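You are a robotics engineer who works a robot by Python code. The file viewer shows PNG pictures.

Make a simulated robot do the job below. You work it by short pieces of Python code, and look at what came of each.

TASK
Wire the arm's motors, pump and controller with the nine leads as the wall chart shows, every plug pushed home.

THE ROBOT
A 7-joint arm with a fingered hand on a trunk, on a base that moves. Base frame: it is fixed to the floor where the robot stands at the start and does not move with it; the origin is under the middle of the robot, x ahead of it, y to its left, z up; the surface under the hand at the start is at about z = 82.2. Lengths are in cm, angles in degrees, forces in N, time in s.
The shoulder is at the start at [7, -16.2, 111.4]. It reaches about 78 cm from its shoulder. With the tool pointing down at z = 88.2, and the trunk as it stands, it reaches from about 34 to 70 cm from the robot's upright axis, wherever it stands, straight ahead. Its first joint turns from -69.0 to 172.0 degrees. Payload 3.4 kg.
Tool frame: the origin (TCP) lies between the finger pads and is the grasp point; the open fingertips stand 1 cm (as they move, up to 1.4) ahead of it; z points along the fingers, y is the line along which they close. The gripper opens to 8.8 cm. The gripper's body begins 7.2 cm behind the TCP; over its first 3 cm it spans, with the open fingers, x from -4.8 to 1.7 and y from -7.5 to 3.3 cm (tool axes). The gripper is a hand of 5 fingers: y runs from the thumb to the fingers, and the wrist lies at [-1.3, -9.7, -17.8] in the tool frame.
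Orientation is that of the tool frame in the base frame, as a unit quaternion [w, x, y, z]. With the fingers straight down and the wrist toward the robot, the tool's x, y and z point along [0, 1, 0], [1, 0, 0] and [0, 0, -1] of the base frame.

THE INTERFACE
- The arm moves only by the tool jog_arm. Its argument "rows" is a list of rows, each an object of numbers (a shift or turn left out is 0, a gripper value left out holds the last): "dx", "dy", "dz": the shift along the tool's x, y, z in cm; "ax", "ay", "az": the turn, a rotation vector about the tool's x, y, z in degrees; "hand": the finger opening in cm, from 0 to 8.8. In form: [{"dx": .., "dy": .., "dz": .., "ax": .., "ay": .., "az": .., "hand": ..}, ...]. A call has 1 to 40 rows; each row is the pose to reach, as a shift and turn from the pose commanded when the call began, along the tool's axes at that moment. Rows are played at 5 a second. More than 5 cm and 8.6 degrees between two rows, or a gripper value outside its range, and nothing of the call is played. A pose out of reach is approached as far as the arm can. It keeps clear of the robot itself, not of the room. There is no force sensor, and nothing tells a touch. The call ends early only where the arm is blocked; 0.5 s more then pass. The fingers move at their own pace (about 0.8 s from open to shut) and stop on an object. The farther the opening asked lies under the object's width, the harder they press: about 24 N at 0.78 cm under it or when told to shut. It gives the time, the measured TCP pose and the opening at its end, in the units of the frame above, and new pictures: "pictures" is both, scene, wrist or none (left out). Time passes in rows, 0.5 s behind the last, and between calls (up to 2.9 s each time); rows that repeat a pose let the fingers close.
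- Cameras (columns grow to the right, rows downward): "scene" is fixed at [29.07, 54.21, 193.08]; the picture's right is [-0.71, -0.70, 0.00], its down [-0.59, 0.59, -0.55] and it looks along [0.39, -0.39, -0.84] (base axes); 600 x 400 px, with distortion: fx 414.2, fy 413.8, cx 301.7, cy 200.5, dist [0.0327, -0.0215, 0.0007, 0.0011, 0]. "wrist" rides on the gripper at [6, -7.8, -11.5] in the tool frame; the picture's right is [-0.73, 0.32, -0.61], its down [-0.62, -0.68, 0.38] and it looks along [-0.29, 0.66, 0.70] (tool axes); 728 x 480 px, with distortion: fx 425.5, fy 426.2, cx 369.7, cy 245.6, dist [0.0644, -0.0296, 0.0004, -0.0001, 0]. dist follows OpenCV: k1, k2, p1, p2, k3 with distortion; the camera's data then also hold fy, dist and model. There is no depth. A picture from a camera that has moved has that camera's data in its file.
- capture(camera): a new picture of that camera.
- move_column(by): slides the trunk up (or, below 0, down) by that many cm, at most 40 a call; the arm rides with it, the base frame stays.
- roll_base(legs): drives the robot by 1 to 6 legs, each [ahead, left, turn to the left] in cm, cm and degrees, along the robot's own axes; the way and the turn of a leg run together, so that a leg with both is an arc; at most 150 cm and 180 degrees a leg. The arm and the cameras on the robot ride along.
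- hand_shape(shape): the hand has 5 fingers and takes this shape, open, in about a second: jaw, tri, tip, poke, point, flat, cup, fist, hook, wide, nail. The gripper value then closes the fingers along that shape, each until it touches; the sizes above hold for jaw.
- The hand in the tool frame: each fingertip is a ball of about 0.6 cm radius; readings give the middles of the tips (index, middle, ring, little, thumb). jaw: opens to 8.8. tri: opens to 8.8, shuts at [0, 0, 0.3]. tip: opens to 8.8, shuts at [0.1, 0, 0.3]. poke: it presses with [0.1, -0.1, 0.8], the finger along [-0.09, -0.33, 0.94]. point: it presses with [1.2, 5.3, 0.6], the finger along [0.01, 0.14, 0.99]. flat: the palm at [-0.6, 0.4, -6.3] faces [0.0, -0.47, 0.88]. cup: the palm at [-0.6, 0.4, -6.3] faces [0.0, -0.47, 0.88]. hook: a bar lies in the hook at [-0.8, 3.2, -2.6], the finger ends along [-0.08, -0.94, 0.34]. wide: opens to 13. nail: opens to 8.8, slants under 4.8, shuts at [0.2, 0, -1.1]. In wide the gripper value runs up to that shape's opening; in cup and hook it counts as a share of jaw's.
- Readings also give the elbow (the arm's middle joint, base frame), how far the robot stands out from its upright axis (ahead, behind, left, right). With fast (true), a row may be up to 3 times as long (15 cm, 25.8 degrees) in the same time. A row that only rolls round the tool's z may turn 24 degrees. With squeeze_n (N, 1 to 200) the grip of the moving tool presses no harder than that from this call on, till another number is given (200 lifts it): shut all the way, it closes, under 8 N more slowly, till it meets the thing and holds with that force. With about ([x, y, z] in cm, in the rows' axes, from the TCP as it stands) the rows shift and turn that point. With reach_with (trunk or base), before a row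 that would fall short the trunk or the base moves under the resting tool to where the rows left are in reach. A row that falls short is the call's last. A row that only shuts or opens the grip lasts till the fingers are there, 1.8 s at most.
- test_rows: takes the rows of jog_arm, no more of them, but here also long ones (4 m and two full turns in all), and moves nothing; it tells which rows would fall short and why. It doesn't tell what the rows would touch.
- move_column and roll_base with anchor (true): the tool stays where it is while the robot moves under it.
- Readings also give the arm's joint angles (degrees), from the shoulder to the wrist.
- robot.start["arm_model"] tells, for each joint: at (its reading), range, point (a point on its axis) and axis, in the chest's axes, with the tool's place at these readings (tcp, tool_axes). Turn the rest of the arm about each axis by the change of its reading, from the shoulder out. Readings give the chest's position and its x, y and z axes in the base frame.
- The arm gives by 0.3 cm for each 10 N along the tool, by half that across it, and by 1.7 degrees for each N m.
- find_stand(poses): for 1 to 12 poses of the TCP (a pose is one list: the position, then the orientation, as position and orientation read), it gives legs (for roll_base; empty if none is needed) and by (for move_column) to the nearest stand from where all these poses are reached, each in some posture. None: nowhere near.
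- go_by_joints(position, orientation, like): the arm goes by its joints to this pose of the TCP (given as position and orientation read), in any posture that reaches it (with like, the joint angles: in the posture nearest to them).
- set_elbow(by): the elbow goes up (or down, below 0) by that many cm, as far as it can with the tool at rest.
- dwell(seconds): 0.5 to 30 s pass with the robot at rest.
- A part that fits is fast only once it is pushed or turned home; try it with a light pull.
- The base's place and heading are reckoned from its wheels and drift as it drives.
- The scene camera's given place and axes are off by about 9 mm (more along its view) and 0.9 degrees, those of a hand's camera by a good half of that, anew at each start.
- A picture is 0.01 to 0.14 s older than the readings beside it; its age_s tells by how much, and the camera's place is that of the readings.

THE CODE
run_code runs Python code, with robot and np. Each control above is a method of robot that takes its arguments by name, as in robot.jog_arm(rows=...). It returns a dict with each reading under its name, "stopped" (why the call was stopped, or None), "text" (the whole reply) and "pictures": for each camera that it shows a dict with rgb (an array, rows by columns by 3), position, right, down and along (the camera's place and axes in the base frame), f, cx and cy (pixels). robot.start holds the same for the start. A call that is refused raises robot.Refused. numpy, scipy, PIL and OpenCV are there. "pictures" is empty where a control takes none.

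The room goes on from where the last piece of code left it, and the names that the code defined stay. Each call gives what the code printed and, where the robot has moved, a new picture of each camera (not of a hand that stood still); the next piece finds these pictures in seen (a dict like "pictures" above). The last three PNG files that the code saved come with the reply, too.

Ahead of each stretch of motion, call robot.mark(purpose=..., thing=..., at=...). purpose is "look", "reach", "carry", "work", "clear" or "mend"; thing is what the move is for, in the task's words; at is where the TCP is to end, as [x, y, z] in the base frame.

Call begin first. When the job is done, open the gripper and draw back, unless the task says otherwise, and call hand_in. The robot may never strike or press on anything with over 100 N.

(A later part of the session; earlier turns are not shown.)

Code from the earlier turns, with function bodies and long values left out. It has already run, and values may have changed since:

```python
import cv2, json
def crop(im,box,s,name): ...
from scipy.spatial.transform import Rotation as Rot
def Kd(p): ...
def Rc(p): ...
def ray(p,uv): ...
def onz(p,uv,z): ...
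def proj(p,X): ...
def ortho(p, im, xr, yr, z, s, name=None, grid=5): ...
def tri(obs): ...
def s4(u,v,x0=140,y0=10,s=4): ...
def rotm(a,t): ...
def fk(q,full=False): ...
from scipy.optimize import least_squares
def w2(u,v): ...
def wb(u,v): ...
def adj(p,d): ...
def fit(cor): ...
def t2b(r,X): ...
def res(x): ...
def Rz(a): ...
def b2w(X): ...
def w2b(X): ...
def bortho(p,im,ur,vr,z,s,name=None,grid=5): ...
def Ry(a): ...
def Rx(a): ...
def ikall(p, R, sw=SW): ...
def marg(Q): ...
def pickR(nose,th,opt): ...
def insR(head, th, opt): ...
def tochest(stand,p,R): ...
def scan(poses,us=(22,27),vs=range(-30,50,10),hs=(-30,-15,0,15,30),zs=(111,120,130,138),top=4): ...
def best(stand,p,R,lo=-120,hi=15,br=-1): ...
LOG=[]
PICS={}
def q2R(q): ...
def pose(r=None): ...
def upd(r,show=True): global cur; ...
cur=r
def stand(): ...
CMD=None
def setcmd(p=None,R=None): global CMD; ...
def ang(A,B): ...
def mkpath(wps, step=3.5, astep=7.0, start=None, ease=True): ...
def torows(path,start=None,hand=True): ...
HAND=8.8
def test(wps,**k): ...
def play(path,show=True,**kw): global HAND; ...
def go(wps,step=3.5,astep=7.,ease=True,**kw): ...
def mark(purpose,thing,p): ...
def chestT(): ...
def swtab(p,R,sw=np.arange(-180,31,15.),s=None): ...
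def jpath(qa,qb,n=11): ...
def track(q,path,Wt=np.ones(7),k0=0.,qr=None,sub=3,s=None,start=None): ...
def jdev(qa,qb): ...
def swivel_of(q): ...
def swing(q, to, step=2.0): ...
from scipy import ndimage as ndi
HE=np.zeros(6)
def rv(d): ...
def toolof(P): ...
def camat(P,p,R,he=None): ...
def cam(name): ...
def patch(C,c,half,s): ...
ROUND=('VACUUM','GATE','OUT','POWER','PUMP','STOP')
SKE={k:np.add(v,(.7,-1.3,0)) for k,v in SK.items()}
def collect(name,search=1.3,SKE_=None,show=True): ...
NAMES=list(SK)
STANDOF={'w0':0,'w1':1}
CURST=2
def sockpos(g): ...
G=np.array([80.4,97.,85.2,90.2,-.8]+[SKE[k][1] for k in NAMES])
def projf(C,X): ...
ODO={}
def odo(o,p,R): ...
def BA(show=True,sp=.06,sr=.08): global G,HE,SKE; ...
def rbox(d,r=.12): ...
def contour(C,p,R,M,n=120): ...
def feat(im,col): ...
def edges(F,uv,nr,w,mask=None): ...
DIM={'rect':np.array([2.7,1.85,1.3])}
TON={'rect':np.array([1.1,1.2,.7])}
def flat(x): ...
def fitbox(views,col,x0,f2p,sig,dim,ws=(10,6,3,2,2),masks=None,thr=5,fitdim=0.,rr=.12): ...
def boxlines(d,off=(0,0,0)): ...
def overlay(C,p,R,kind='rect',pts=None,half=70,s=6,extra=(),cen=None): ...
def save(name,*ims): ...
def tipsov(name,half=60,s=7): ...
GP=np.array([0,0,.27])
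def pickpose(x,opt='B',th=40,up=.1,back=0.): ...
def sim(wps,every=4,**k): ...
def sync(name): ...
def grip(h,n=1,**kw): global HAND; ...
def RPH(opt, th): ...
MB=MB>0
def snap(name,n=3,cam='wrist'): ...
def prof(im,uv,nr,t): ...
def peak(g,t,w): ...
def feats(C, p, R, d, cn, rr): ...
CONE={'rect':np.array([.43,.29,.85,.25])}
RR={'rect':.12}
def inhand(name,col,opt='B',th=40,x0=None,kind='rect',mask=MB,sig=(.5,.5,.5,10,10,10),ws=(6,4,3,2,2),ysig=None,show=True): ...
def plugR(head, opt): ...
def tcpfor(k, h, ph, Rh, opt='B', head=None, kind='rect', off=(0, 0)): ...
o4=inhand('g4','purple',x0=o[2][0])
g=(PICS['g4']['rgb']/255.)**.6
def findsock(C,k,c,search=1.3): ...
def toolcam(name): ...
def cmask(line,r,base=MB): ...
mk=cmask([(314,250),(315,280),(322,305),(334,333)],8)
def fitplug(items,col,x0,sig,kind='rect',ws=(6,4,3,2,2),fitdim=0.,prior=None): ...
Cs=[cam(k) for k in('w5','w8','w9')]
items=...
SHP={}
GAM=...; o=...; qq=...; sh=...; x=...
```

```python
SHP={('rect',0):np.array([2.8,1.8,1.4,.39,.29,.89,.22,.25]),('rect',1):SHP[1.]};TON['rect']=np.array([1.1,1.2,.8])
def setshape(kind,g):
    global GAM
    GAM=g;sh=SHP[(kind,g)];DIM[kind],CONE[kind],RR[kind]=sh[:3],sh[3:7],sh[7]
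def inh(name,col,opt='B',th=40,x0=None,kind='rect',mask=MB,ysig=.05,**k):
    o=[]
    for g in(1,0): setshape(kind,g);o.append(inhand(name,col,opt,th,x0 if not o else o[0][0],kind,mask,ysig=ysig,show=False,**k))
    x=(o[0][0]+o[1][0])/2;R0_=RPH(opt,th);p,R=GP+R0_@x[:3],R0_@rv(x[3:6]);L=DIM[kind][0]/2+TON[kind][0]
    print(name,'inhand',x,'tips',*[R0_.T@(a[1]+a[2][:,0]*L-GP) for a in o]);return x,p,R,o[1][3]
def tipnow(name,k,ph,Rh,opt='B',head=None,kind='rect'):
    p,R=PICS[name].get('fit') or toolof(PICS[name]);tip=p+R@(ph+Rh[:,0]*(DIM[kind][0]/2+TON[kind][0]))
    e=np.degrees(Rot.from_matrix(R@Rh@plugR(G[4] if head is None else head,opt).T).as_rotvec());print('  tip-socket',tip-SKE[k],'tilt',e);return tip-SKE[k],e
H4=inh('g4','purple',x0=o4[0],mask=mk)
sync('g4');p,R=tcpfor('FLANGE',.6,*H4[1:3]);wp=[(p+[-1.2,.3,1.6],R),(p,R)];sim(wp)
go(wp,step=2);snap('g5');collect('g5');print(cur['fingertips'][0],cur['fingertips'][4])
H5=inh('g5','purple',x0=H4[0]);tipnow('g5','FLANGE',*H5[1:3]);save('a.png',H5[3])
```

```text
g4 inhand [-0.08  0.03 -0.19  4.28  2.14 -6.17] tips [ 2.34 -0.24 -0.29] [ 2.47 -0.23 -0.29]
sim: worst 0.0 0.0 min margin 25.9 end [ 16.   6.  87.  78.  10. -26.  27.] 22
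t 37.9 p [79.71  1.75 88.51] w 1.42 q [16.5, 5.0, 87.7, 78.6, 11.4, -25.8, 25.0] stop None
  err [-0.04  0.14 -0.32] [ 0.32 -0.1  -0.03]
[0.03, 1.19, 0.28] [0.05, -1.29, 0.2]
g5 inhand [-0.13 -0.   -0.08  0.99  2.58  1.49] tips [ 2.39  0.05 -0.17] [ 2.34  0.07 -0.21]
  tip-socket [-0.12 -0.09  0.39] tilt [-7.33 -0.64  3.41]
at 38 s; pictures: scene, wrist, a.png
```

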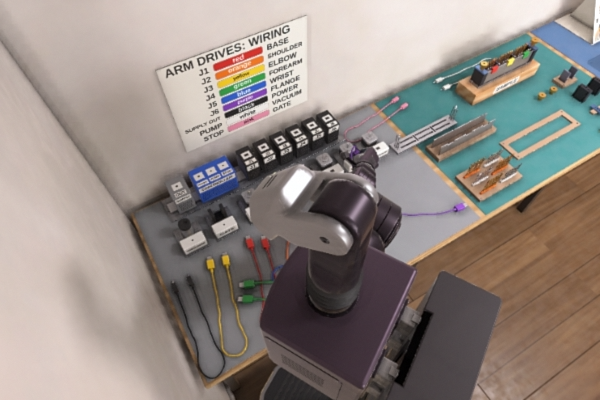

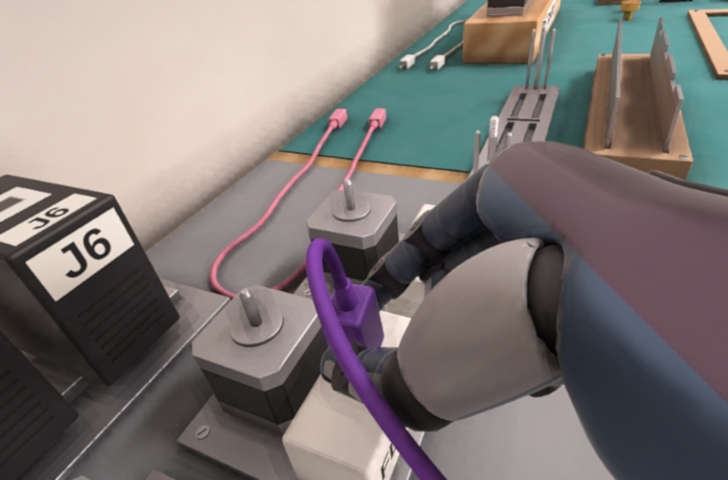

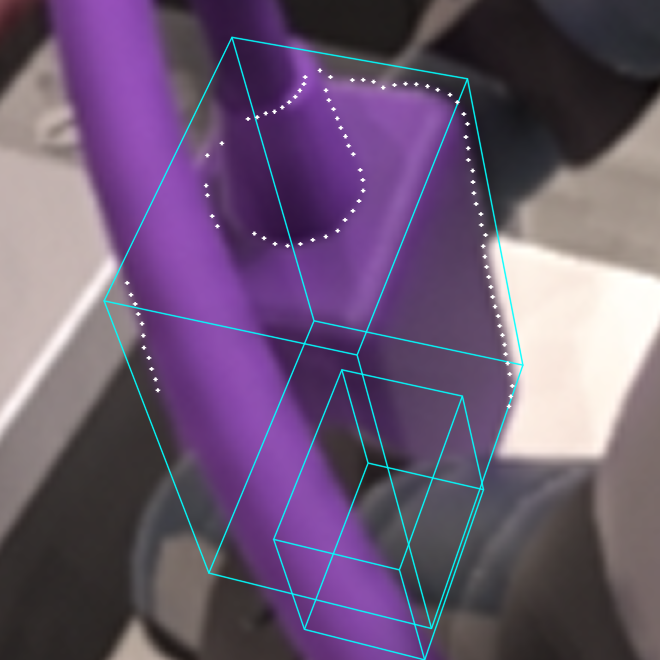

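```python
snap('g6',n=5);print(PICS['g5']['position'],PICS['g6']['position'],PICS['g5']['tp'],toolof(PICS['g5'])[0],CMD[0])
H6=inh('g6','purple',x0=H5[0])
ims=[cv2.resize(((PICS[k]['rgb'][255:420,290:420]/255.)**.7*255).astype(np.uint8),None,fx=4,fy=4,interpolation=cv2.INTER_CUBIC) for k in('g3','g4','g5','g6')]
save('a.png',*ims)
for r in LOG[-6:]: print(r['clock'],r['gripper_width'],r['fingertips'])
```

```text
[74.67 10.6  99.82] [74.67 10.6  99.82] [79.71  1.75 88.51] [79.7   1.81 88.54] [79.75  1.62 88.83]
g6 inhand [-0.13 -0.   -0.08  0.91  2.57  1.64] tips [ 2.38  0.06 -0.18] [ 2.35  0.08 -0.21]
27.3 3.09 [[0.04, 2.14, 0.28], [-0.64, -0.27, -3.97], [-2.03, -0.55, -4.63], [-2.97, -0.66, -5.16], [0.01, -2.22, 0.21]]
28.3 3.09 [[0.04, 2.14, 0.28], [-0.64, -0.27, -3.97], [-2.03, -0.55, -4.63], [-2.97, -0.66, -5.16], [0.01, -2.22, 0.21]]
29.5 1.35 [[0.11, 1.09, 0.31], [-0.75, -0.31, -4.55], [-2.11, -0.6, -5.08], [-3.08, -0.72, -5.47], [-0.01, -1.25, 0.19]]
31.0 1.52 [[0.04, 1.22, 0.32], [-0.7, -0.18, -4.95], [-2.15, -0.43, -5.5], [-3.1, -0.51, -5.91], [0.34, -1.31, 0.23]]
36.3 1.42 [[0.2, 1.29, 0.39], [-0.7, -0.18, -4.95], [-2.15, -0.43, -5.5], [-3.1, -0.51, -5.91], [0.05, -1.29, 0.2]]
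37.9 1.42 [[0.03, 1.19, 0.28], [-0.7, -0.18, -4.95], [-2.15, -0.43, -5.5], [-3.1, -0.51, -5.91], [0.05, -1.29, 0.2]]
at 38 s; pictures: none, as the robot has not moved
```

View /workdir/runs/start0/a.png

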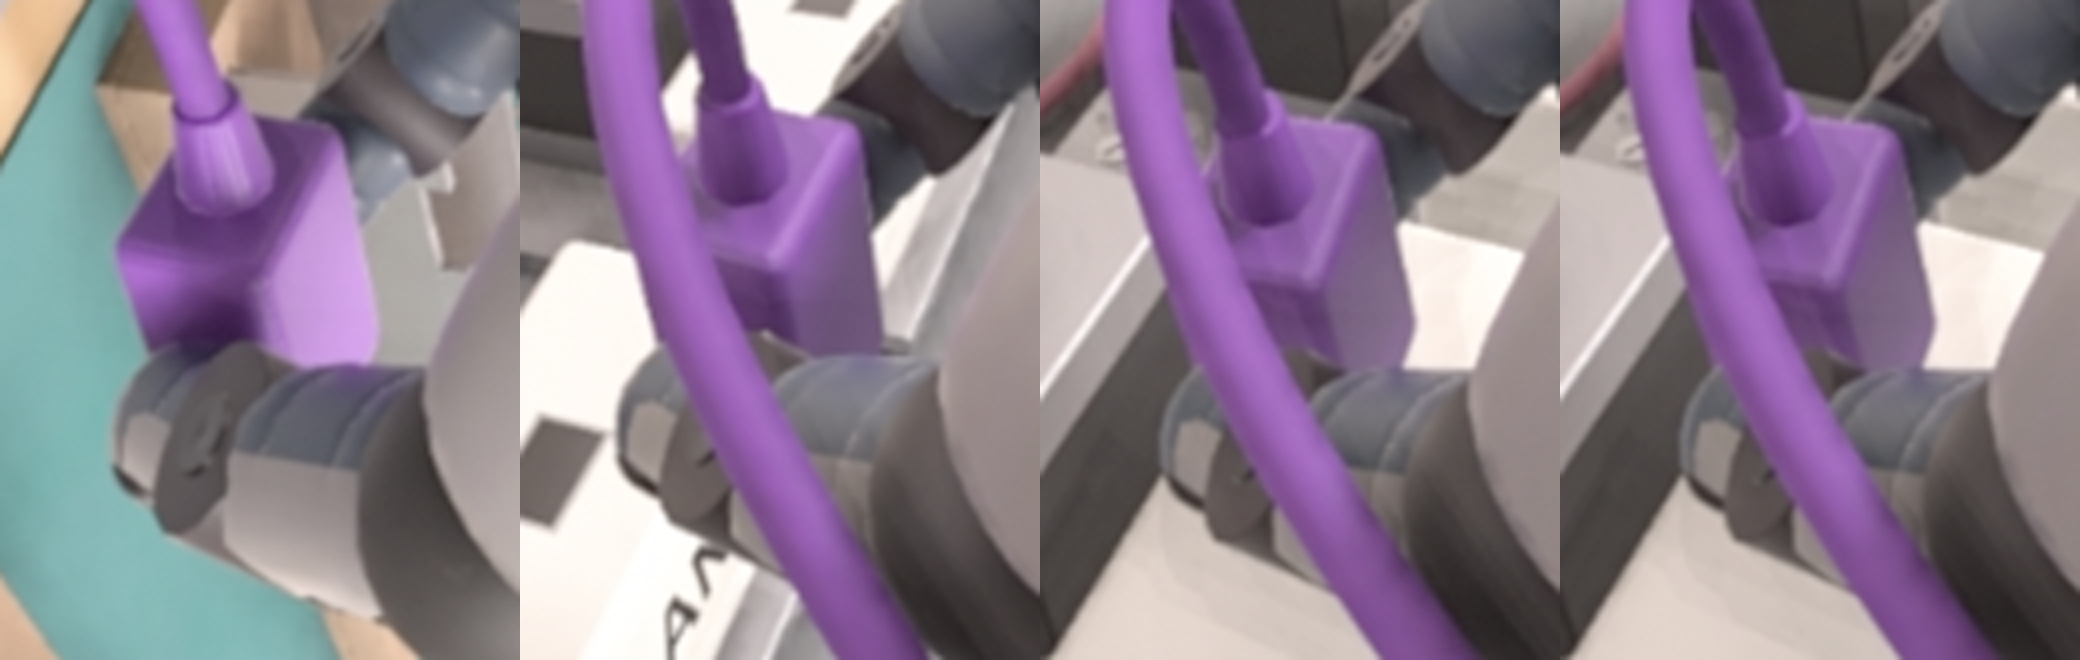

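```python
sync('g6');p,R=tcpfor('FLANGE',.45,*H6[1:3]);go([(p,R)],step=1,astep=4);snap('g7')
H7=inh('g7','purple',x0=H6[0]);tipnow('g7','FLANGE',*H7[1:3]);save('a.png',H7[3]);print(cur['fingertips'][0],cur['fingertips'][4])
```

```text
t 39.0 p [79.91  1.67 88.77] w 1.37 q [22.0, 6.4, 92.9, 80.0, 5.0, -33.6, 28.6] stop None
  err [0.06 0.08 0.14] [-0.28  0.17  0.02]
g7 inhand [-0.02  0.   -0.03 -2.67  1.21  0.55] tips [ 2.52  0.03 -0.08] [ 2.44  0.02 -0.1 ]
  tip-socket [-0.12  0.13  0.54] tilt [0.88 1.44 3.59]
[-0.07, 1.26, 0.32] [-0.01, -1.29, 0.12]
at 39 s; pictures: scene, wrist, a.png
```

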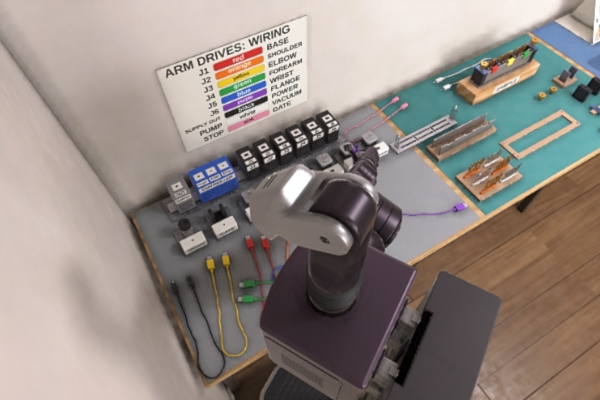

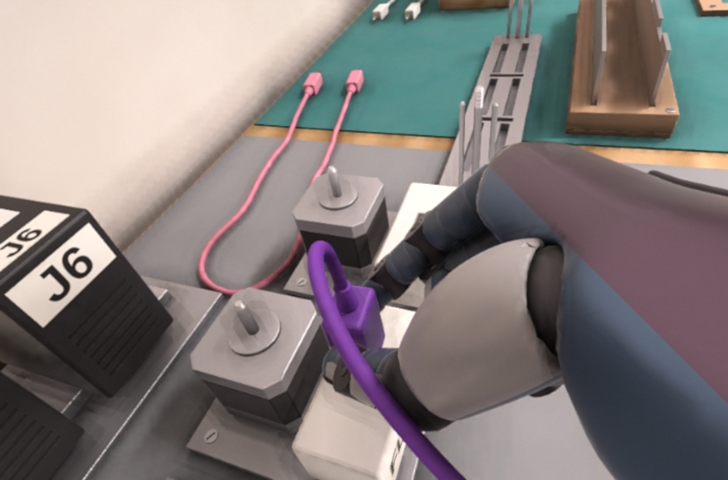

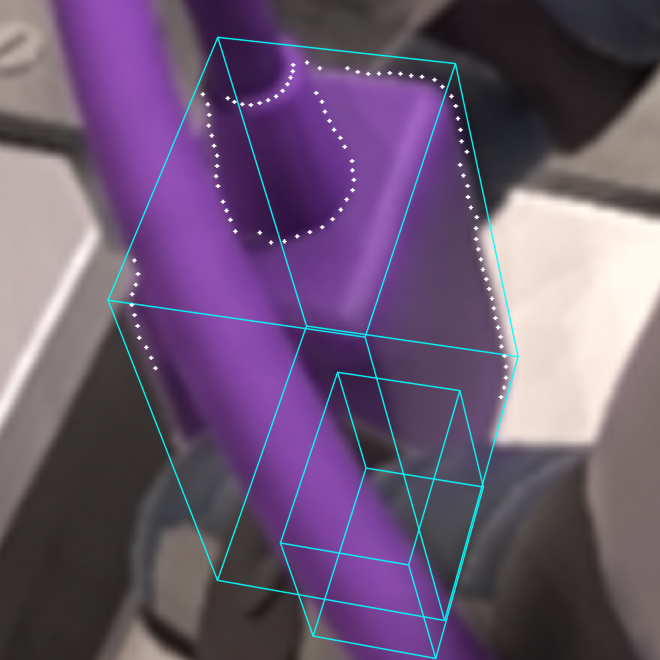

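```python
sync('g7');p,R=tcpfor('FLANGE',.25,*H7[1:3]);mark('work','purple lead plug into FLANGE',p-[0,0,1.4])
play([(p,R,HAND),(p,R,HAND),(p-[0,0,.35],R,HAND),(p-[0,0,.7],R,HAND)]);snap('g8')
H8=inh('g8','purple',x0=H7[0]);tipnow('g8','FLANGE',*H8[1:3]);save('a.png',H8[3]);print(cur['fingertips'][0],cur['fingertips'][4])
```

```text
t 40.2 p [79.76  1.24 88.11] w 1.31 q [23.2, 6.1, 94.5, 77.3, 4.3, -27.6, 29.9] stop None
  err [-0.14 -0.37  0.28] [-0.02 -0.58 -0.11]
g8 inhand [-0.33 -0.13 -0.09 -5.93  1.92  4.36] tips [ 2.22  0.07 -0.16] [ 2.11  0.05 -0.2 ]
  tip-socket [-0.07 -0.39  0.19] tilt [-3.83 -1.22  3.14]
[0.29, 1.1, 0.36] [-0.01, -1.29, 0.12]
at 40 s; pictures: scene, wrist, a.png
```

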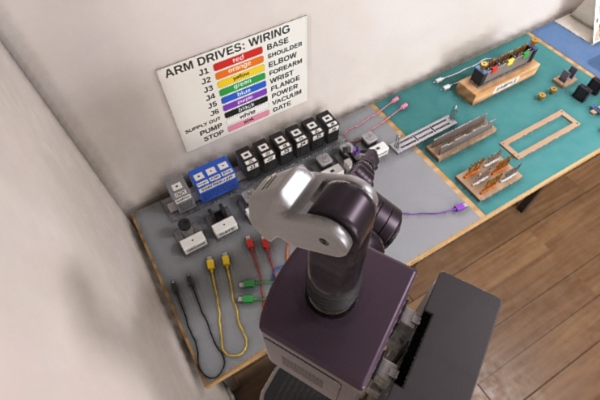

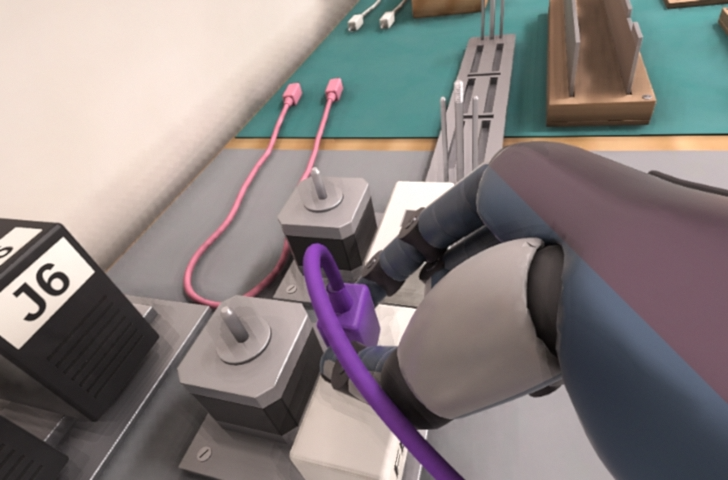

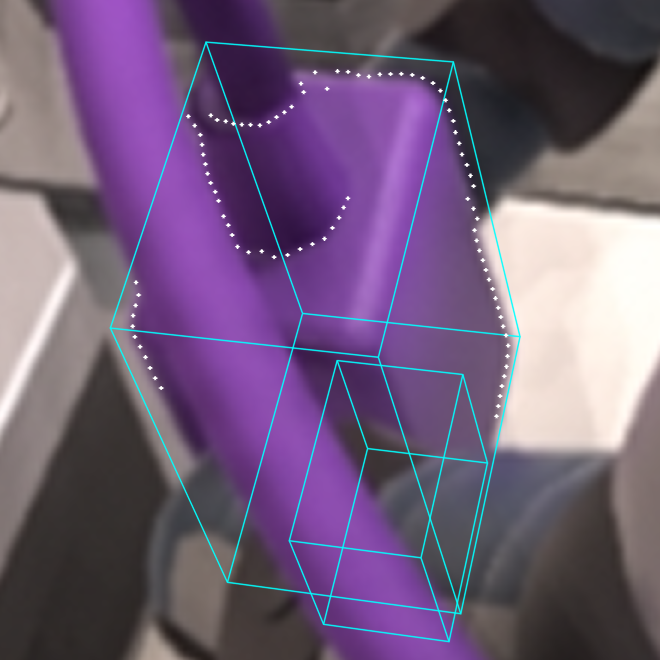

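```python
setshape('rect',0);ov=[]
for nm,x0,col in [('w8',[53.75,-15.92,82.93,-94.06],'purple'),('w0',[53.7,-15.86,83.0,-94.06],'purple'),('w3',[69.4,28,83,-32],'orange')]:
    C=cam(nm);x,sh,qq,pts,sd=fitplug([(C,flat,None)],col,x0,[1,1,.1,10],ws=(14,10,6,3,2,2));print(x,qq)
    p,R=flat(x);ov.append(overlay(C,p,R,half=27,s=12,cen=p+R[:,0]*1.7))
save('a.png',*ov)
for r in LOG[-4:]: print(r['text'])
```

```text
[ 53.75 -15.91  82.94 -94.03] (174, 0.118)
[ 53.7  -15.85  83.03 -94.3 ] (142, 0.221)
[ 69.9   28.    83.11 -30.03] (168, 0.415)
clock: 36.3
position: [73.87, -16.25, 91.17]
orientation: [0.079, 0.901, -0.086, 0.417]
gripper_width: 1.42
shape: tip
fingertips: [[0.2, 1.29, 0.39], [-0.7, -0.18, -4.95], [-2.15, -0.43, -5.5], [-3.1, -0.51, -5.91], [0.05, -1.29, 0.2]]
joint angles: [13.9, -1.1, 90.2, 92.6, 14.9, -33.9, 27.0]
elbow: [55.11, 22.75, 103.12]
joints allow a turn about the tool's z of: [140.0, -320.0]
trunk travel left (down, up): [-81.8, 12.2]
robot x, y, heading: [36.97, 37.08, 13.9]
stands out: [26.1, 26.1, 26.1, 63.1]
chest position: [36.68, 36.82, 133.12]
chest axes: [[0.9705, 0.2413, 0.0002], [-0.2413, 0.9704, 0.0018], [0.0003, -0.0018, 1.0]]
clock: 37.9
position: [77.67, -17.99, 88.51]
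orientation: [0.084, 0.911, -0.066, 0.398]
gripper_width: 1.42
shape: tip
fingertips: [[0.03, 1.19, 0.28], [-0.7, -0.18, -4.95], [-2.15, -0.43, -5.5], [-3.1, -0.51, -5.91], [0.05, -1.29, 0.2]]
joint angles: [16.5, 5.0, 87.7, 78.6, 11.4, -25.8, 25.0]
elbow: [57.47, 19.59, 104.05]
joints allow a turn about the tool's z of: [140.0, -110.0]
trunk travel left (down, up): [-81.8, 12.2]
robot x, y, heading: [36.97, 37.08, 13.9]
stands out: [28.4, 26.1, 26.1, 65.7]
chest position: [36.7, 36.79, 133.12]
chest axes: [[0.9705, 0.2413, 0.0001], [-0.2413, 0.9705, 0.0021], [0.0004, -0.0021, 1.0]]
clock: 39.0
position: [77.85, -18.12, 88.77]
orientation: [0.039, 0.908, -0.119, 0.399]
gripper_width: 1.37
shape: tip
fingertips: [[-0.07, 1.26, 0.32], [-0.7, -0.18, -4.95], [-2.15, -0.43, -5.5], [-3.1, -0.51, -5.91], [-0.01, -1.29, 0.12]]
joint angles: [22.0, 6.4, 92.9, 80.0, 5.0, -33.6, 28.6]
elbow: [59.57, 19.59, 104.8]
joints allow a turn about the tool's z of: [130.0, -110.0]
trunk travel left (down, up): [-81.8, 12.2]
robot x, y, heading: [36.97, 37.08, 13.9]
stands out: [28.4, 26.1, 26.1, 66.0]
chest position: [36.73, 36.8, 133.12]
chest axes: [[0.9705, 0.2413, -0.0002], [-0.2413, 0.9705, 0.0021], [0.0007, -0.002, 1.0]]
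clock: 40.2
position: [77.59, -18.5, 88.11]
orientation: [0.061, 0.897, -0.144, 0.413]
gripper_width: 1.31
shape: tip
fingertips: [[0.29, 1.1, 0.36], [-0.7, -0.18, -4.95], [-2.15, -0.43, -5.5], [-3.1, -0.51, -5.91], [-0.01, -1.29, 0.12]]
joint angles: [23.2, 6.1, 94.5, 77.3, 4.3, -27.6, 29.9]
elbow: [60.32, 19.9, 105.31]
joints allow a turn about the tool's z of: [140.0, -100.0]
trunk travel left (down, up): [-81.8, 12.2]
robot x, y, heading: [36.97, 37.08, 13.9]
stands out: [28.3, 26.1, 26.1, 66.1]
chest position: [36.79, 36.87, 133.08]
chest axes: [[0.9704, 0.2414, 0.0002], [-0.2414, 0.9704, 0.0008], [0.0, -0.0009, 1.0]]
at 40 s; pictures: a.png
```

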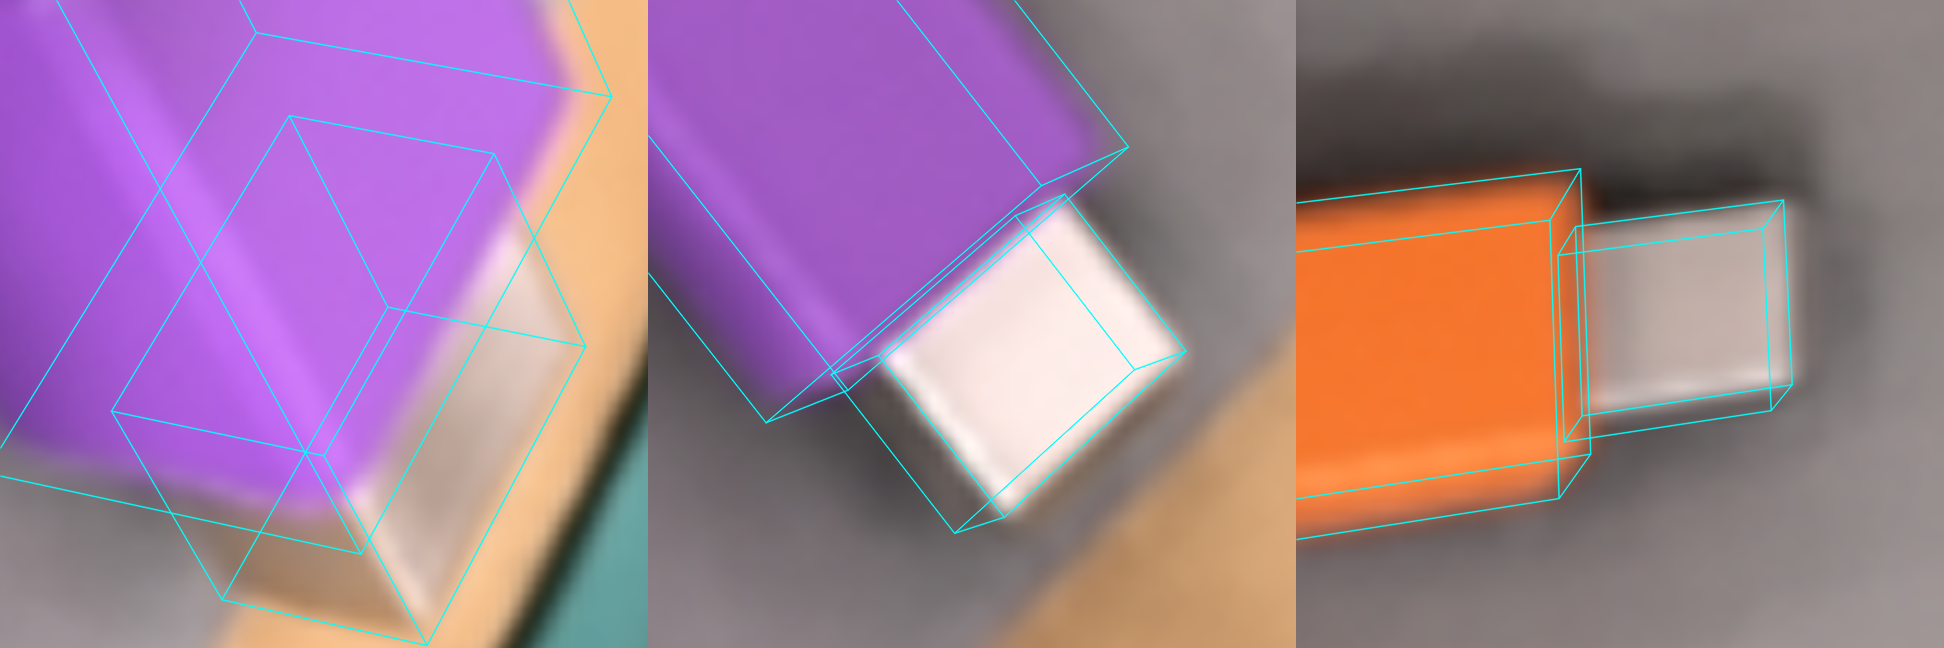

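```python
def loc(k,X): return (np.array(X)-SKE[k])@Rz(G[4])
C6,C4,C7,Cw4,C3=cam('w6'),cam('g4'),cam('g7'),cam('w4'),cam('w3')
z6=lambda u,v:s4(u,v,120,90,6)
for uv in [(130,244),(311,110),(551,352),(398,497),(10,281),(353,590),(246,691)]: print(loc('J1',onz(C6,z6(*uv),G[3])))
crop(PICS['g7']['rgb'],(0,150,400,480),3,'a.png');crop(PICS['w4']['rgb'],(230,0,450,220),5,'b.png')
ortho(C6,C6['rgb'],(80,90),(14,34),87.5,50,'c.png',grid=1);
```

```text
[-1.24  1.4   0.  ]
[1.19 1.39 0.  ]
[ 1.19 -1.42  0.  ]
[-1.25 -1.43  0.  ]
[-2.32  1.69  0.  ]
[-2.29 -1.72  0.  ]
[-3.73 -1.72  0.  ]
at 40 s; pictures: a.png, b.png, c.png
```

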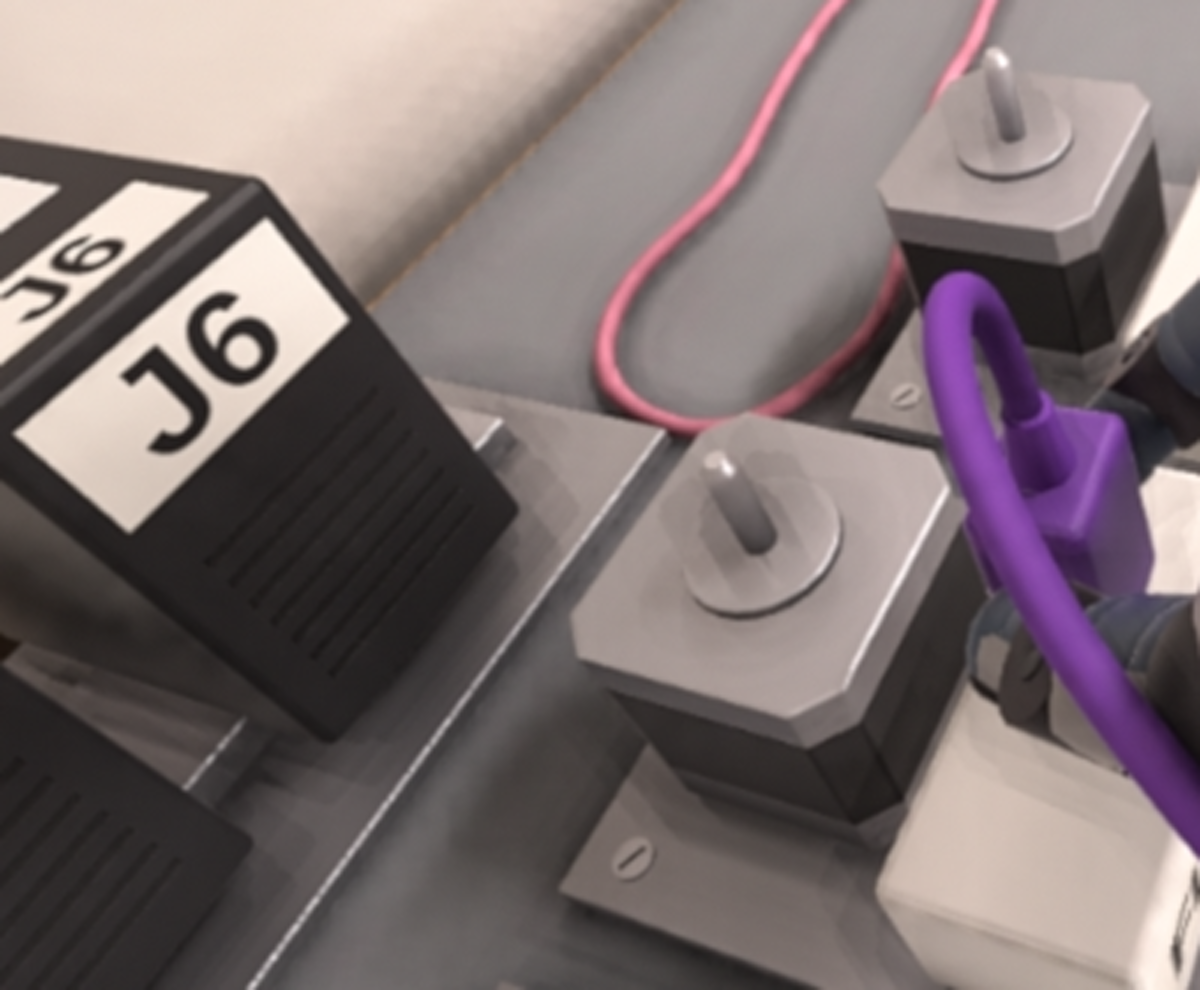

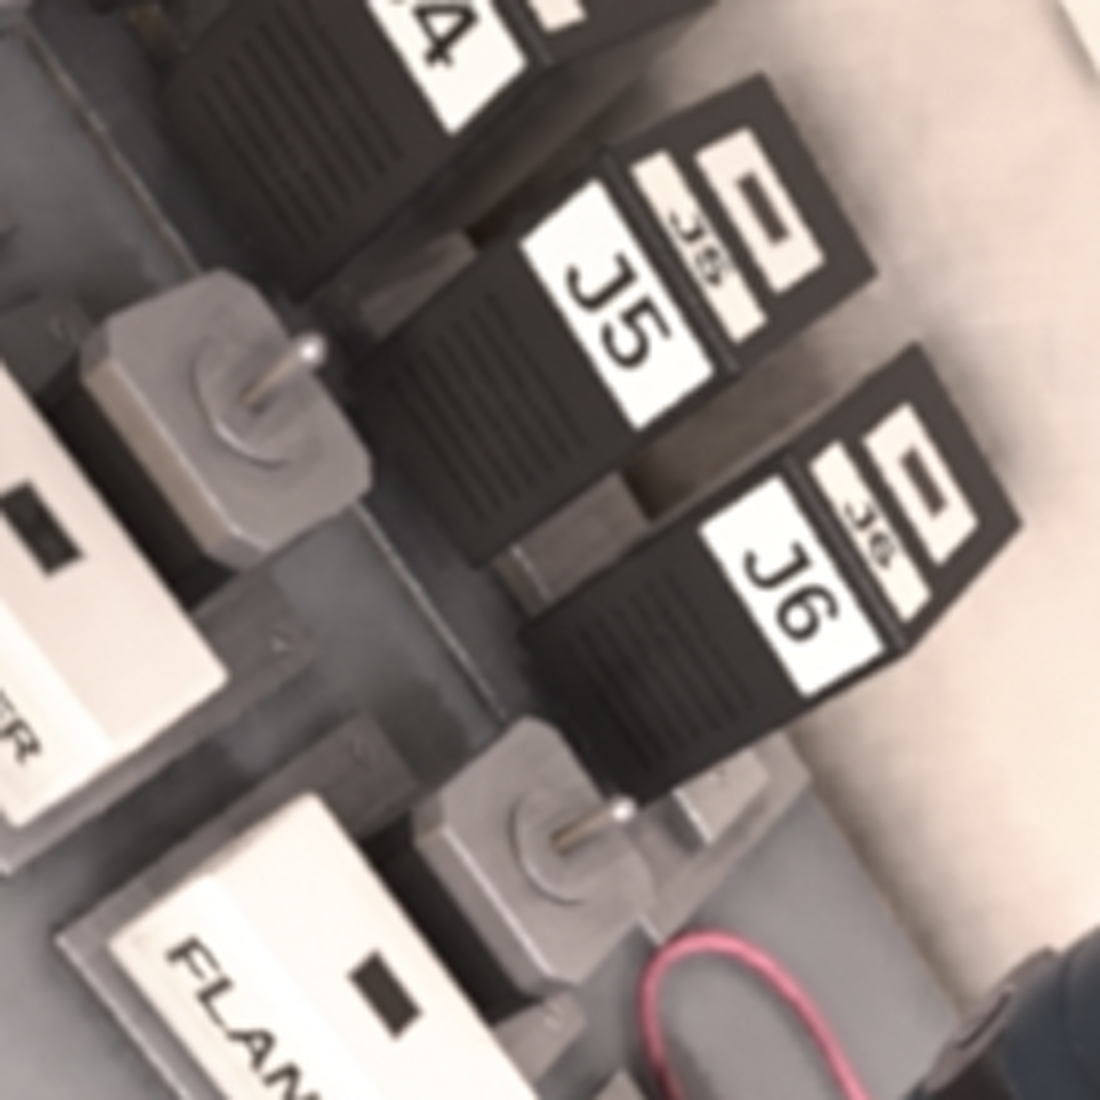

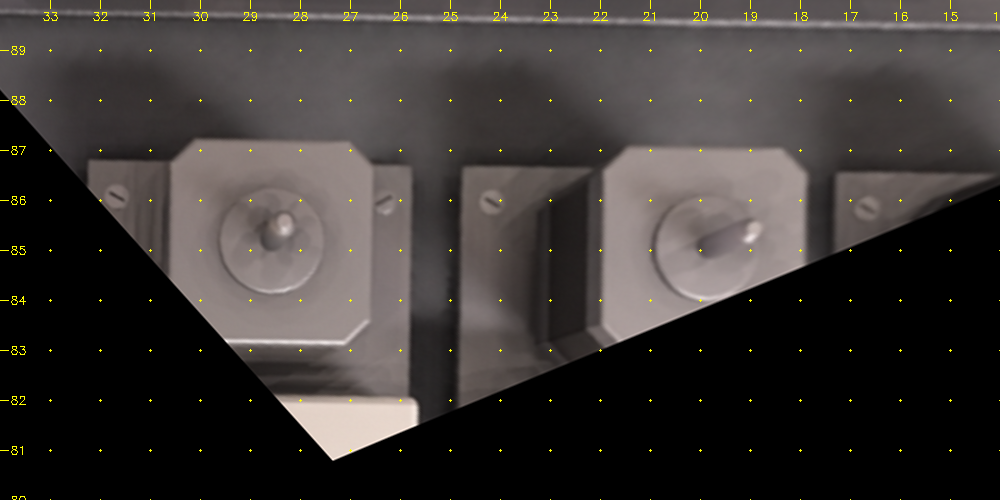

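```python
a3=lambda u,v:s4(u,v,0,150,3);b5=lambda u,v:s4(u,v,230,0,5)
for ua,ub in [((11,434),(779,474)),((269,217),(884,655)),((351,321),(807,698)),((131,534),(698,523))]:
    X,e=tri([(C7,a3(*ua)),(Cw4,b5(*ub))]);print(loc('J6',X),e)
X,e=tri([(C7,a3(840,695)),(Cw4,b5(432,852))]);print(loc('FLANGE',X),e)
X,e=tri([(C7,a3(866,722)),(Cw4,b5(413,870))]);print(loc('FLANGE',X),e)
Cw1=cam('w1')
ortho(Cw1,Cw1['rgb'],(89,101),(36,60),G[3],45,'a.png',grid=1);
```

```text
[-3.76  1.9  -0.69] [array([-0.9, -1. ]), array([-0.4,  0.2])]
[-3.64 -2.08 -0.84] [array([-0.3, -0.4]), array([-0.2,  0.1])]
[-3.73 -2.02 -2.82] [array([-0.7, -1. ]), array([-0.5,  0.1])]
[-4.29  2.02 -2.41] [array([-0.3, -0.5]), array([-0.2,  0. ])]
[ 3.33  1.26 -0.2 ] [array([-0. , -0.6]), array([-0.2, -0.1])]
[ 3.07  1.25 -0.66] [array([-0.1, -2.6]), array([-1.1, -0.4])]
at 40 s; pictures: a.png
```

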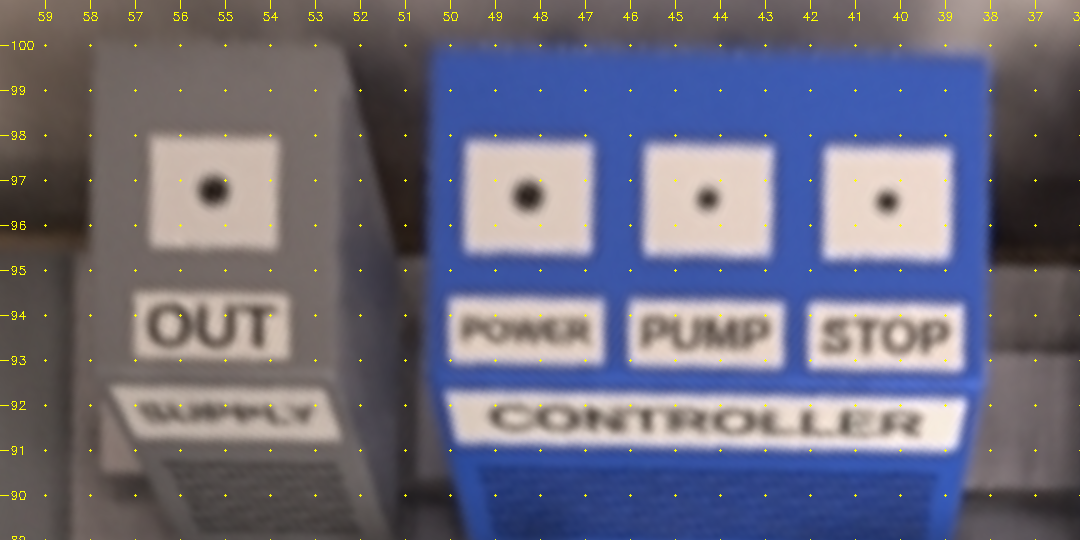

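```python
def onplane(C,uv,k,ax,val):
    o=loc(k,C['position']);d=ray(C,uv)@Rz(G[4]);return o+d*(val-o[ax])/d[ax]
print([onplane(C7,a3(*uv),'FLANGE',1,2.1) for uv in[(803,746),(610,688),(790,718),(578,655)]])
print([onplane(C7,a3(*uv),'FLANGE',0,2.75) for uv in[(866,722),(840,695)]])
print([onplane(C7,a3(*uv),'J6',0,-4.0) for uv in[(11,434),(269,217),(351,321),(131,534)]])
```

```text
[array([ 3.36,  2.1 , -0.03]), array([ 6.41,  2.1 , -0.02]), array([3.27, 2.1 , 0.78]), array([6.51, 2.1 , 0.82])]
[array([ 2.75,  1.55, -0.12]), array([2.75, 1.69, 0.86])]
[array([-4.  ,  1.97, -0.59]), array([-4.  , -1.9 , -0.64]), array([-4.  , -1.88, -2.68]), array([-4.  ,  1.95, -2.65])]
at 40 s; pictures: none, as the robot has not moved
```

```python
from scipy.sparse import lil_matrix
# model sizes
MN=['du','dv','qu','qv','l0','l1','lv','fu','f0','f1','fv','mv','mz','mu','r1','r2']
MD=np.array([.475,.67,1.22,1.41,-3.72,-2.3,1.7,-4.,-.6,-2.65,1.93,2.1,-.03,2.75,.32,.235])
def mkmodel():
    # each point: socket index, constant part, linear part in the sizes, normal (toward the dark side), tangent
    L=[]
    def add(i,fn,nd,n,tag):
        for t in np.linspace(-1,1,n):
            c=np.array(fn(np.zeros(16),t),float);A=np.stack([np.array(fn(np.eye(16)[j],t))-c for j in range(16)],1);d=np.array(fn(MD,t+.01))-fn(MD,t)
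            L.append((i,c,A,np.array(nd(t) if callable(nd) else nd,float),d/np.linalg.norm(d),tag))
    for i,k in enumerate(NAMES):
        for s in(1,-1):
            if k not in ROUND:
                add(i,lambda m,t:(s*m[0],t*.65*m[1],0),(-s,0,0),5,0);add(i,lambda m,t:(t*.55*m[0],s*m[1],0),(0,-s,0),4,0)
            if i>=8:
                add(i,lambda m,t:(s*m[2],t*.8*m[3],0),(s,0,0),6,1);add(i,lambda m,t:(t*.8*m[2],s*m[3],0),(0,s,0),6,1)
                add(i,lambda m,t:(m[5] if s>0 else m[4],t*.85*m[6],0),(s,0,0),6,1);add(i,lambda m,t:((m[4]+m[5])/2+t*.3*(m[5]-m[4]),s*m[6],0),(0,s,0),3,1)
            if i>=12:
                add(i,lambda m,t:(m[7],t*.85*m[10],m[8] if s>0 else m[9]),(0,0,s),7,2);add(i,lambda m,t:(m[7],s*m[10],(m[8]+m[9])/2+t*.38*(m[8]-m[9])),(0,s,0),5,2)
        if k in ROUND:
            j=14 if k in('OUT','POWER') else 15
            add(i,lambda m,t:(m[j]*np.cos(t*2.8),m[j]*np.sin(t*2.8),0),lambda t:(-np.cos(t*2.8),-np.sin(t*2.8),0),10,3)
        if 2<=i<8:
            add(i,lambda m,t:(4.85+1.3*t,m[11],m[12]),(0,0,-1),6,4);add(i,lambda m,t:(m[13],1.3*t,m[12]),(0,0,-1),6,5)
    return [np.array(a) for a in zip(*L)]
MI,MC,MA,MNR,MT,MTAG=mkmodel()
def mpts(g,md,idx=slice(None)): return sockpos(g)[MI[idx]]+(MC[idx]+MA[idx]@md)@Rz(g[4]).T
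HM=np.zeros((480,728),np.uint8);cv2.fillPoly(HM,[np.array([(355,290),(385,235),(430,185),(480,150),(520,135),(727,175),(727,479),(380,479),(300,440),(295,380),(315,335),(315,280)])],1);HM=HM>0
GONE=set();EO={}
def sceneobs(name,w=3.,hide=()):
    C=cam(name);X=mpts(G,MD);M=Rz(G[4]);v=C['position']-X;dist=np.linalg.norm(v,axis=1);vl=v@M/dist[:,None]
    face=np.where(MTAG==4,vl[:,1],np.where((MTAG==2)|(MTAG==5),-vl[:,0],vl[:,2]))
    c=(X-C['position'])@Rc(C);ok=(c[:,2]>4)&(np.hypot(c[:,0],c[:,1])<1.15*c[:,2])&(face>.22)&(dist<62)
    for k in set(hide)|PICS[name].setdefault('gone',set(GONE)): ok&=~((MI==NAMES.index(k))&((MTAG==0)|(MTAG==3)))
    idx=np.where(ok)[0]
    if len(idx)==0: EO[name]=None;return
    uv=projf(C,X[idx]);tg=projf(C,X[idx]+.01*MT[idx]@M.T)-uv;nr=np.stack([tg[:,1],-tg[:,0]],1);nr/=np.linalg.norm(nr,axis=1)[:,None]
    dn=((projf(C,X[idx]+.01*MNR[idx]@M.T)-uv)*nr).sum(1);nr*=np.sign(dn)[:,None]
    rgb=C['rgb'].astype(np.float32);t=np.arange(-w-3,w+3.01,.25);g=-ndi.gaussian_filter1d(prof(rgb,uv,nr,t).mean(2),2.5,axis=1,order=1)*4
    off,b=peak(g,t,w);e=uv+nr*off[:,None];s=prof(rgb,e,nr,np.array([-2.,2.]));br,dk=s[:,0],s[:,1]
    sat=lambda a:(a.max(1)-a.min(1))/(a.max(1)+20)
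    q=e.round().astype(int);ok=(np.abs(off)<w-.3)&(e[:,0]>4)&(e[:,0]<723)&(e[:,1]>4)&(e[:,1]<475)&~HM[q[:,1].clip(0,479),q[:,0].clip(0,727)]
    ctl=(MI[idx]>=9)&(MI[idx]<12)&(MTAG[idx]==1)
    ok&=(sat(br)<.2)&((sat(dk)<.25)|ctl)&(dk.mean(1)<np.where(MI[idx]==8,.8,.68)*br.mean(1))&(b>np.where(MTAG[idx]>=4,8,15))&(np.abs(dn)*100>5)
    EO[name]=(idx[ok],e[ok],nr[ok]) if ok.sum()>5 else None
def BA2(pics=None,show=True,sp=.045,sr=.08,fix=False,se=.3):
    global HE,G,SKE,MD
    pics=[k for k in (pics or EO) if EO[k] is not None];sts=sorted({STANDOF.get(k,CURST) for k in pics}-{CURST}) ;raw={k:toolof(PICS[k]) for k in pics}
    n0=45+3*len(sts);x0=np.concatenate([HE,G,MD]+[ODO.get(s,np.zeros(3)) for s in sts]+[np.zeros(6*len(pics))])
    def poseof(x,i,k):
        p,R=raw[k];d=x[n0+6*i:n0+6*i+6];p=p+d[:3];R=rv(d[3:])@R;s=STANDOF.get(k,CURST)
        if s!=CURST: j=45+3*sts.index(s);p,R=odo(x[j:j+3],p,R)
        return p,R
    def pres(x,i,k):
        idx,e,nr=EO[k];r=((projf(camat(PICS[k],*poseof(x,i,k),x[:6]),mpts(x[6:29],x[29:45],idx))-e)*nr).sum(1);pres.raw=r
        return np.concatenate([np.sign(r)*.4*np.sqrt(np.log1p((r/.4)**2))/se*min(1,np.sqrt(60/len(r))),x[n0+6*i:n0+6*i+6]/[sp,sp,sp,sr,sr,sr]])
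    def pri(x): return np.concatenate([x[:3]/.3,x[3:6]/.3,(x[6:29]-G)/5,(x[29:45]-MD)/.2,(x[45:n0]-x0[45:n0])/3,np.diff(np.diff(x[13:19]))/.003,np.diff(np.diff(x[23:29]))/.003,np.diff(np.diff(x[20:23]))/.003])
    x=x0.copy()
    for it in range(9):
        N=len(x);H=np.zeros((N,N));b=np.zeros(N);blocks=[(pri,list(range(n0)))]+[((lambda x,i=i,k=k:pres(x,i,k)),([] if fix else list(range(n0)))+list(range(n0+6*i,n0+6*i+6))) for i,k in enumerate(pics)];cost=0
        for fn,cols in blocks:
            r=fn(x);J=np.zeros((len(r),len(cols)));cost+=r@r
            for a,j in enumerate(cols): y=x.copy();y[j]+=1e-4;J[:,a]=(fn(y)-r)/1e-4
            H[np.ix_(cols,cols)]+=J.T@J;b[cols]+=J.T@r
        if fix: H[:n0,:n0]+=np.eye(n0)*1e12
        dx=-np.linalg.solve(H,b);x+=dx*.7
        if np.abs(dx).max()<1e-3: break
    sd=np.sqrt(np.diag(np.linalg.inv(H)))
    if not fix:
        HE=x[:6];G=x[6:29];MD=x[29:45];SKE=dict(zip(NAMES,sockpos(G)))
        for j,s in enumerate(sts): ODO[s]=x[45+3*j:48+3*j]
    for i,k in enumerate(pics): PICS[k]['fit']=poseof(x,i,k)
    if show:
        if not fix: print('cost',round(cost,1),'HE',HE,'+-',sd[:6]);print('G',G[:5],'+-',sd[6:11]);print(G[5:]);print(MD,ODO)
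        for i,k in list(enumerate(pics))[-show if show is not True else 0:]:
            pres(x,i,k);print(' ',k,len(EO[k][0]),'med %.2f'%np.median(np.abs(pres.raw)),x[n0+6*i:n0+6*i+6],'+-',sd[n0+6*i:n0+6*i+3])
for k in ['w5','w8','w9','g1','g2','g3','g4']: STANDOF[k]=2
PP=['w0','w1','w2','w3','w4','w6','w7','g4','g5','g7','g8']
for w in(5,3,2):
    for k in PP: sceneobs(k,w)
    BA2(show=w==2)
def showobs(name,s=2):
    o=cv2.resize(PICS[name]['rgb'],None,fx=s,fy=s,interpolation=cv2.INTER_CUBIC)
    if EO[name] is not None:
        for e in EO[name][1]: cv2.circle(o,tuple(int(a) for a in((e+.5)*s-.5).round()),2,(255,0,0),-1)
    return o
save('a.png',showobs('g7'));save('b.png',showobs('w3'))
```

```text
cost 839.4 HE [-0.25  0.24  0.21 -0.03  0.27 -0.05] +- [0.06 0.06 0.12 0.06 0.05 0.08]
G [80.42 96.2  85.53 91.11 -0.92] +- [0.07 0.07 0.11 0.11 0.08]
[58.46 48.46 37.47 28.48 19.49 10.5   1.51 -7.48 55.46 48.47 44.47 40.48 32.48 26.49 20.49 14.49  8.5   2.5 ]
[ 0.46  0.66  1.23  1.42 -3.71 -2.25  1.72 -4.07 -0.49 -2.56  1.92  2.12  0.18  2.66  0.31  0.22] {0: array([ 0.44, -0.15, -0.07]), 1: array([0.24, 0.01, 0.04])}
  w0 69 med 0.09 [ 0.    0.   -0.02 -0.05  0.05 -0.  ] +- [0.04 0.04 0.04]
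  w1 209 med 0.07 [ 0.  0.  0. -0. -0. -0.] +- [0.04 0.04 0.04]
  w2 261 med 0.07 [ 0.01  0.04  0.    0.08 -0.02  0.01] +- [0.04 0.04 0.03]
  w3 475 med 0.12 [ 0.03  0.   -0.03 -0.04  0.01  0.02] +- [0.03 0.04 0.03]
  w4 178 med 0.09 [-0.01 -0.02  0.01 -0.01 -0.02 -0.06] +- [0.04 0.04 0.04]
  w6 241 med 0.08 [-0.    0.02  0.01  0.04 -0.02 -0.  ] +- [0.03 0.03 0.03]
  w7 241 med 0.08 [-0.01 -0.06 -0.   -0.01 -0.02 -0.01] +- [0.03 0.03 0.03]
  g4 94 med 0.11 [-0.22 -0.01 -0.05 -0.    0.03 -0.08] +- [0.04 0.02 0.03]
  g5 76 med 3.81 [ 0.1   0.03  0.07 -0.06 -0.    0.12] +- [0.04 0.02 0.03]
  g7 14 med 0.09 [-0.   -0.07 -0.01  0.01 -0.01 -0.04] +- [0.04 0.03 0.03]
  g8 50 med 4.13 [ 0.1   0.07  0.03  0.02 -0.03  0.05] +- [0.04 0.02 0.03]
at 40 s; pictures: a.png, b.png
```

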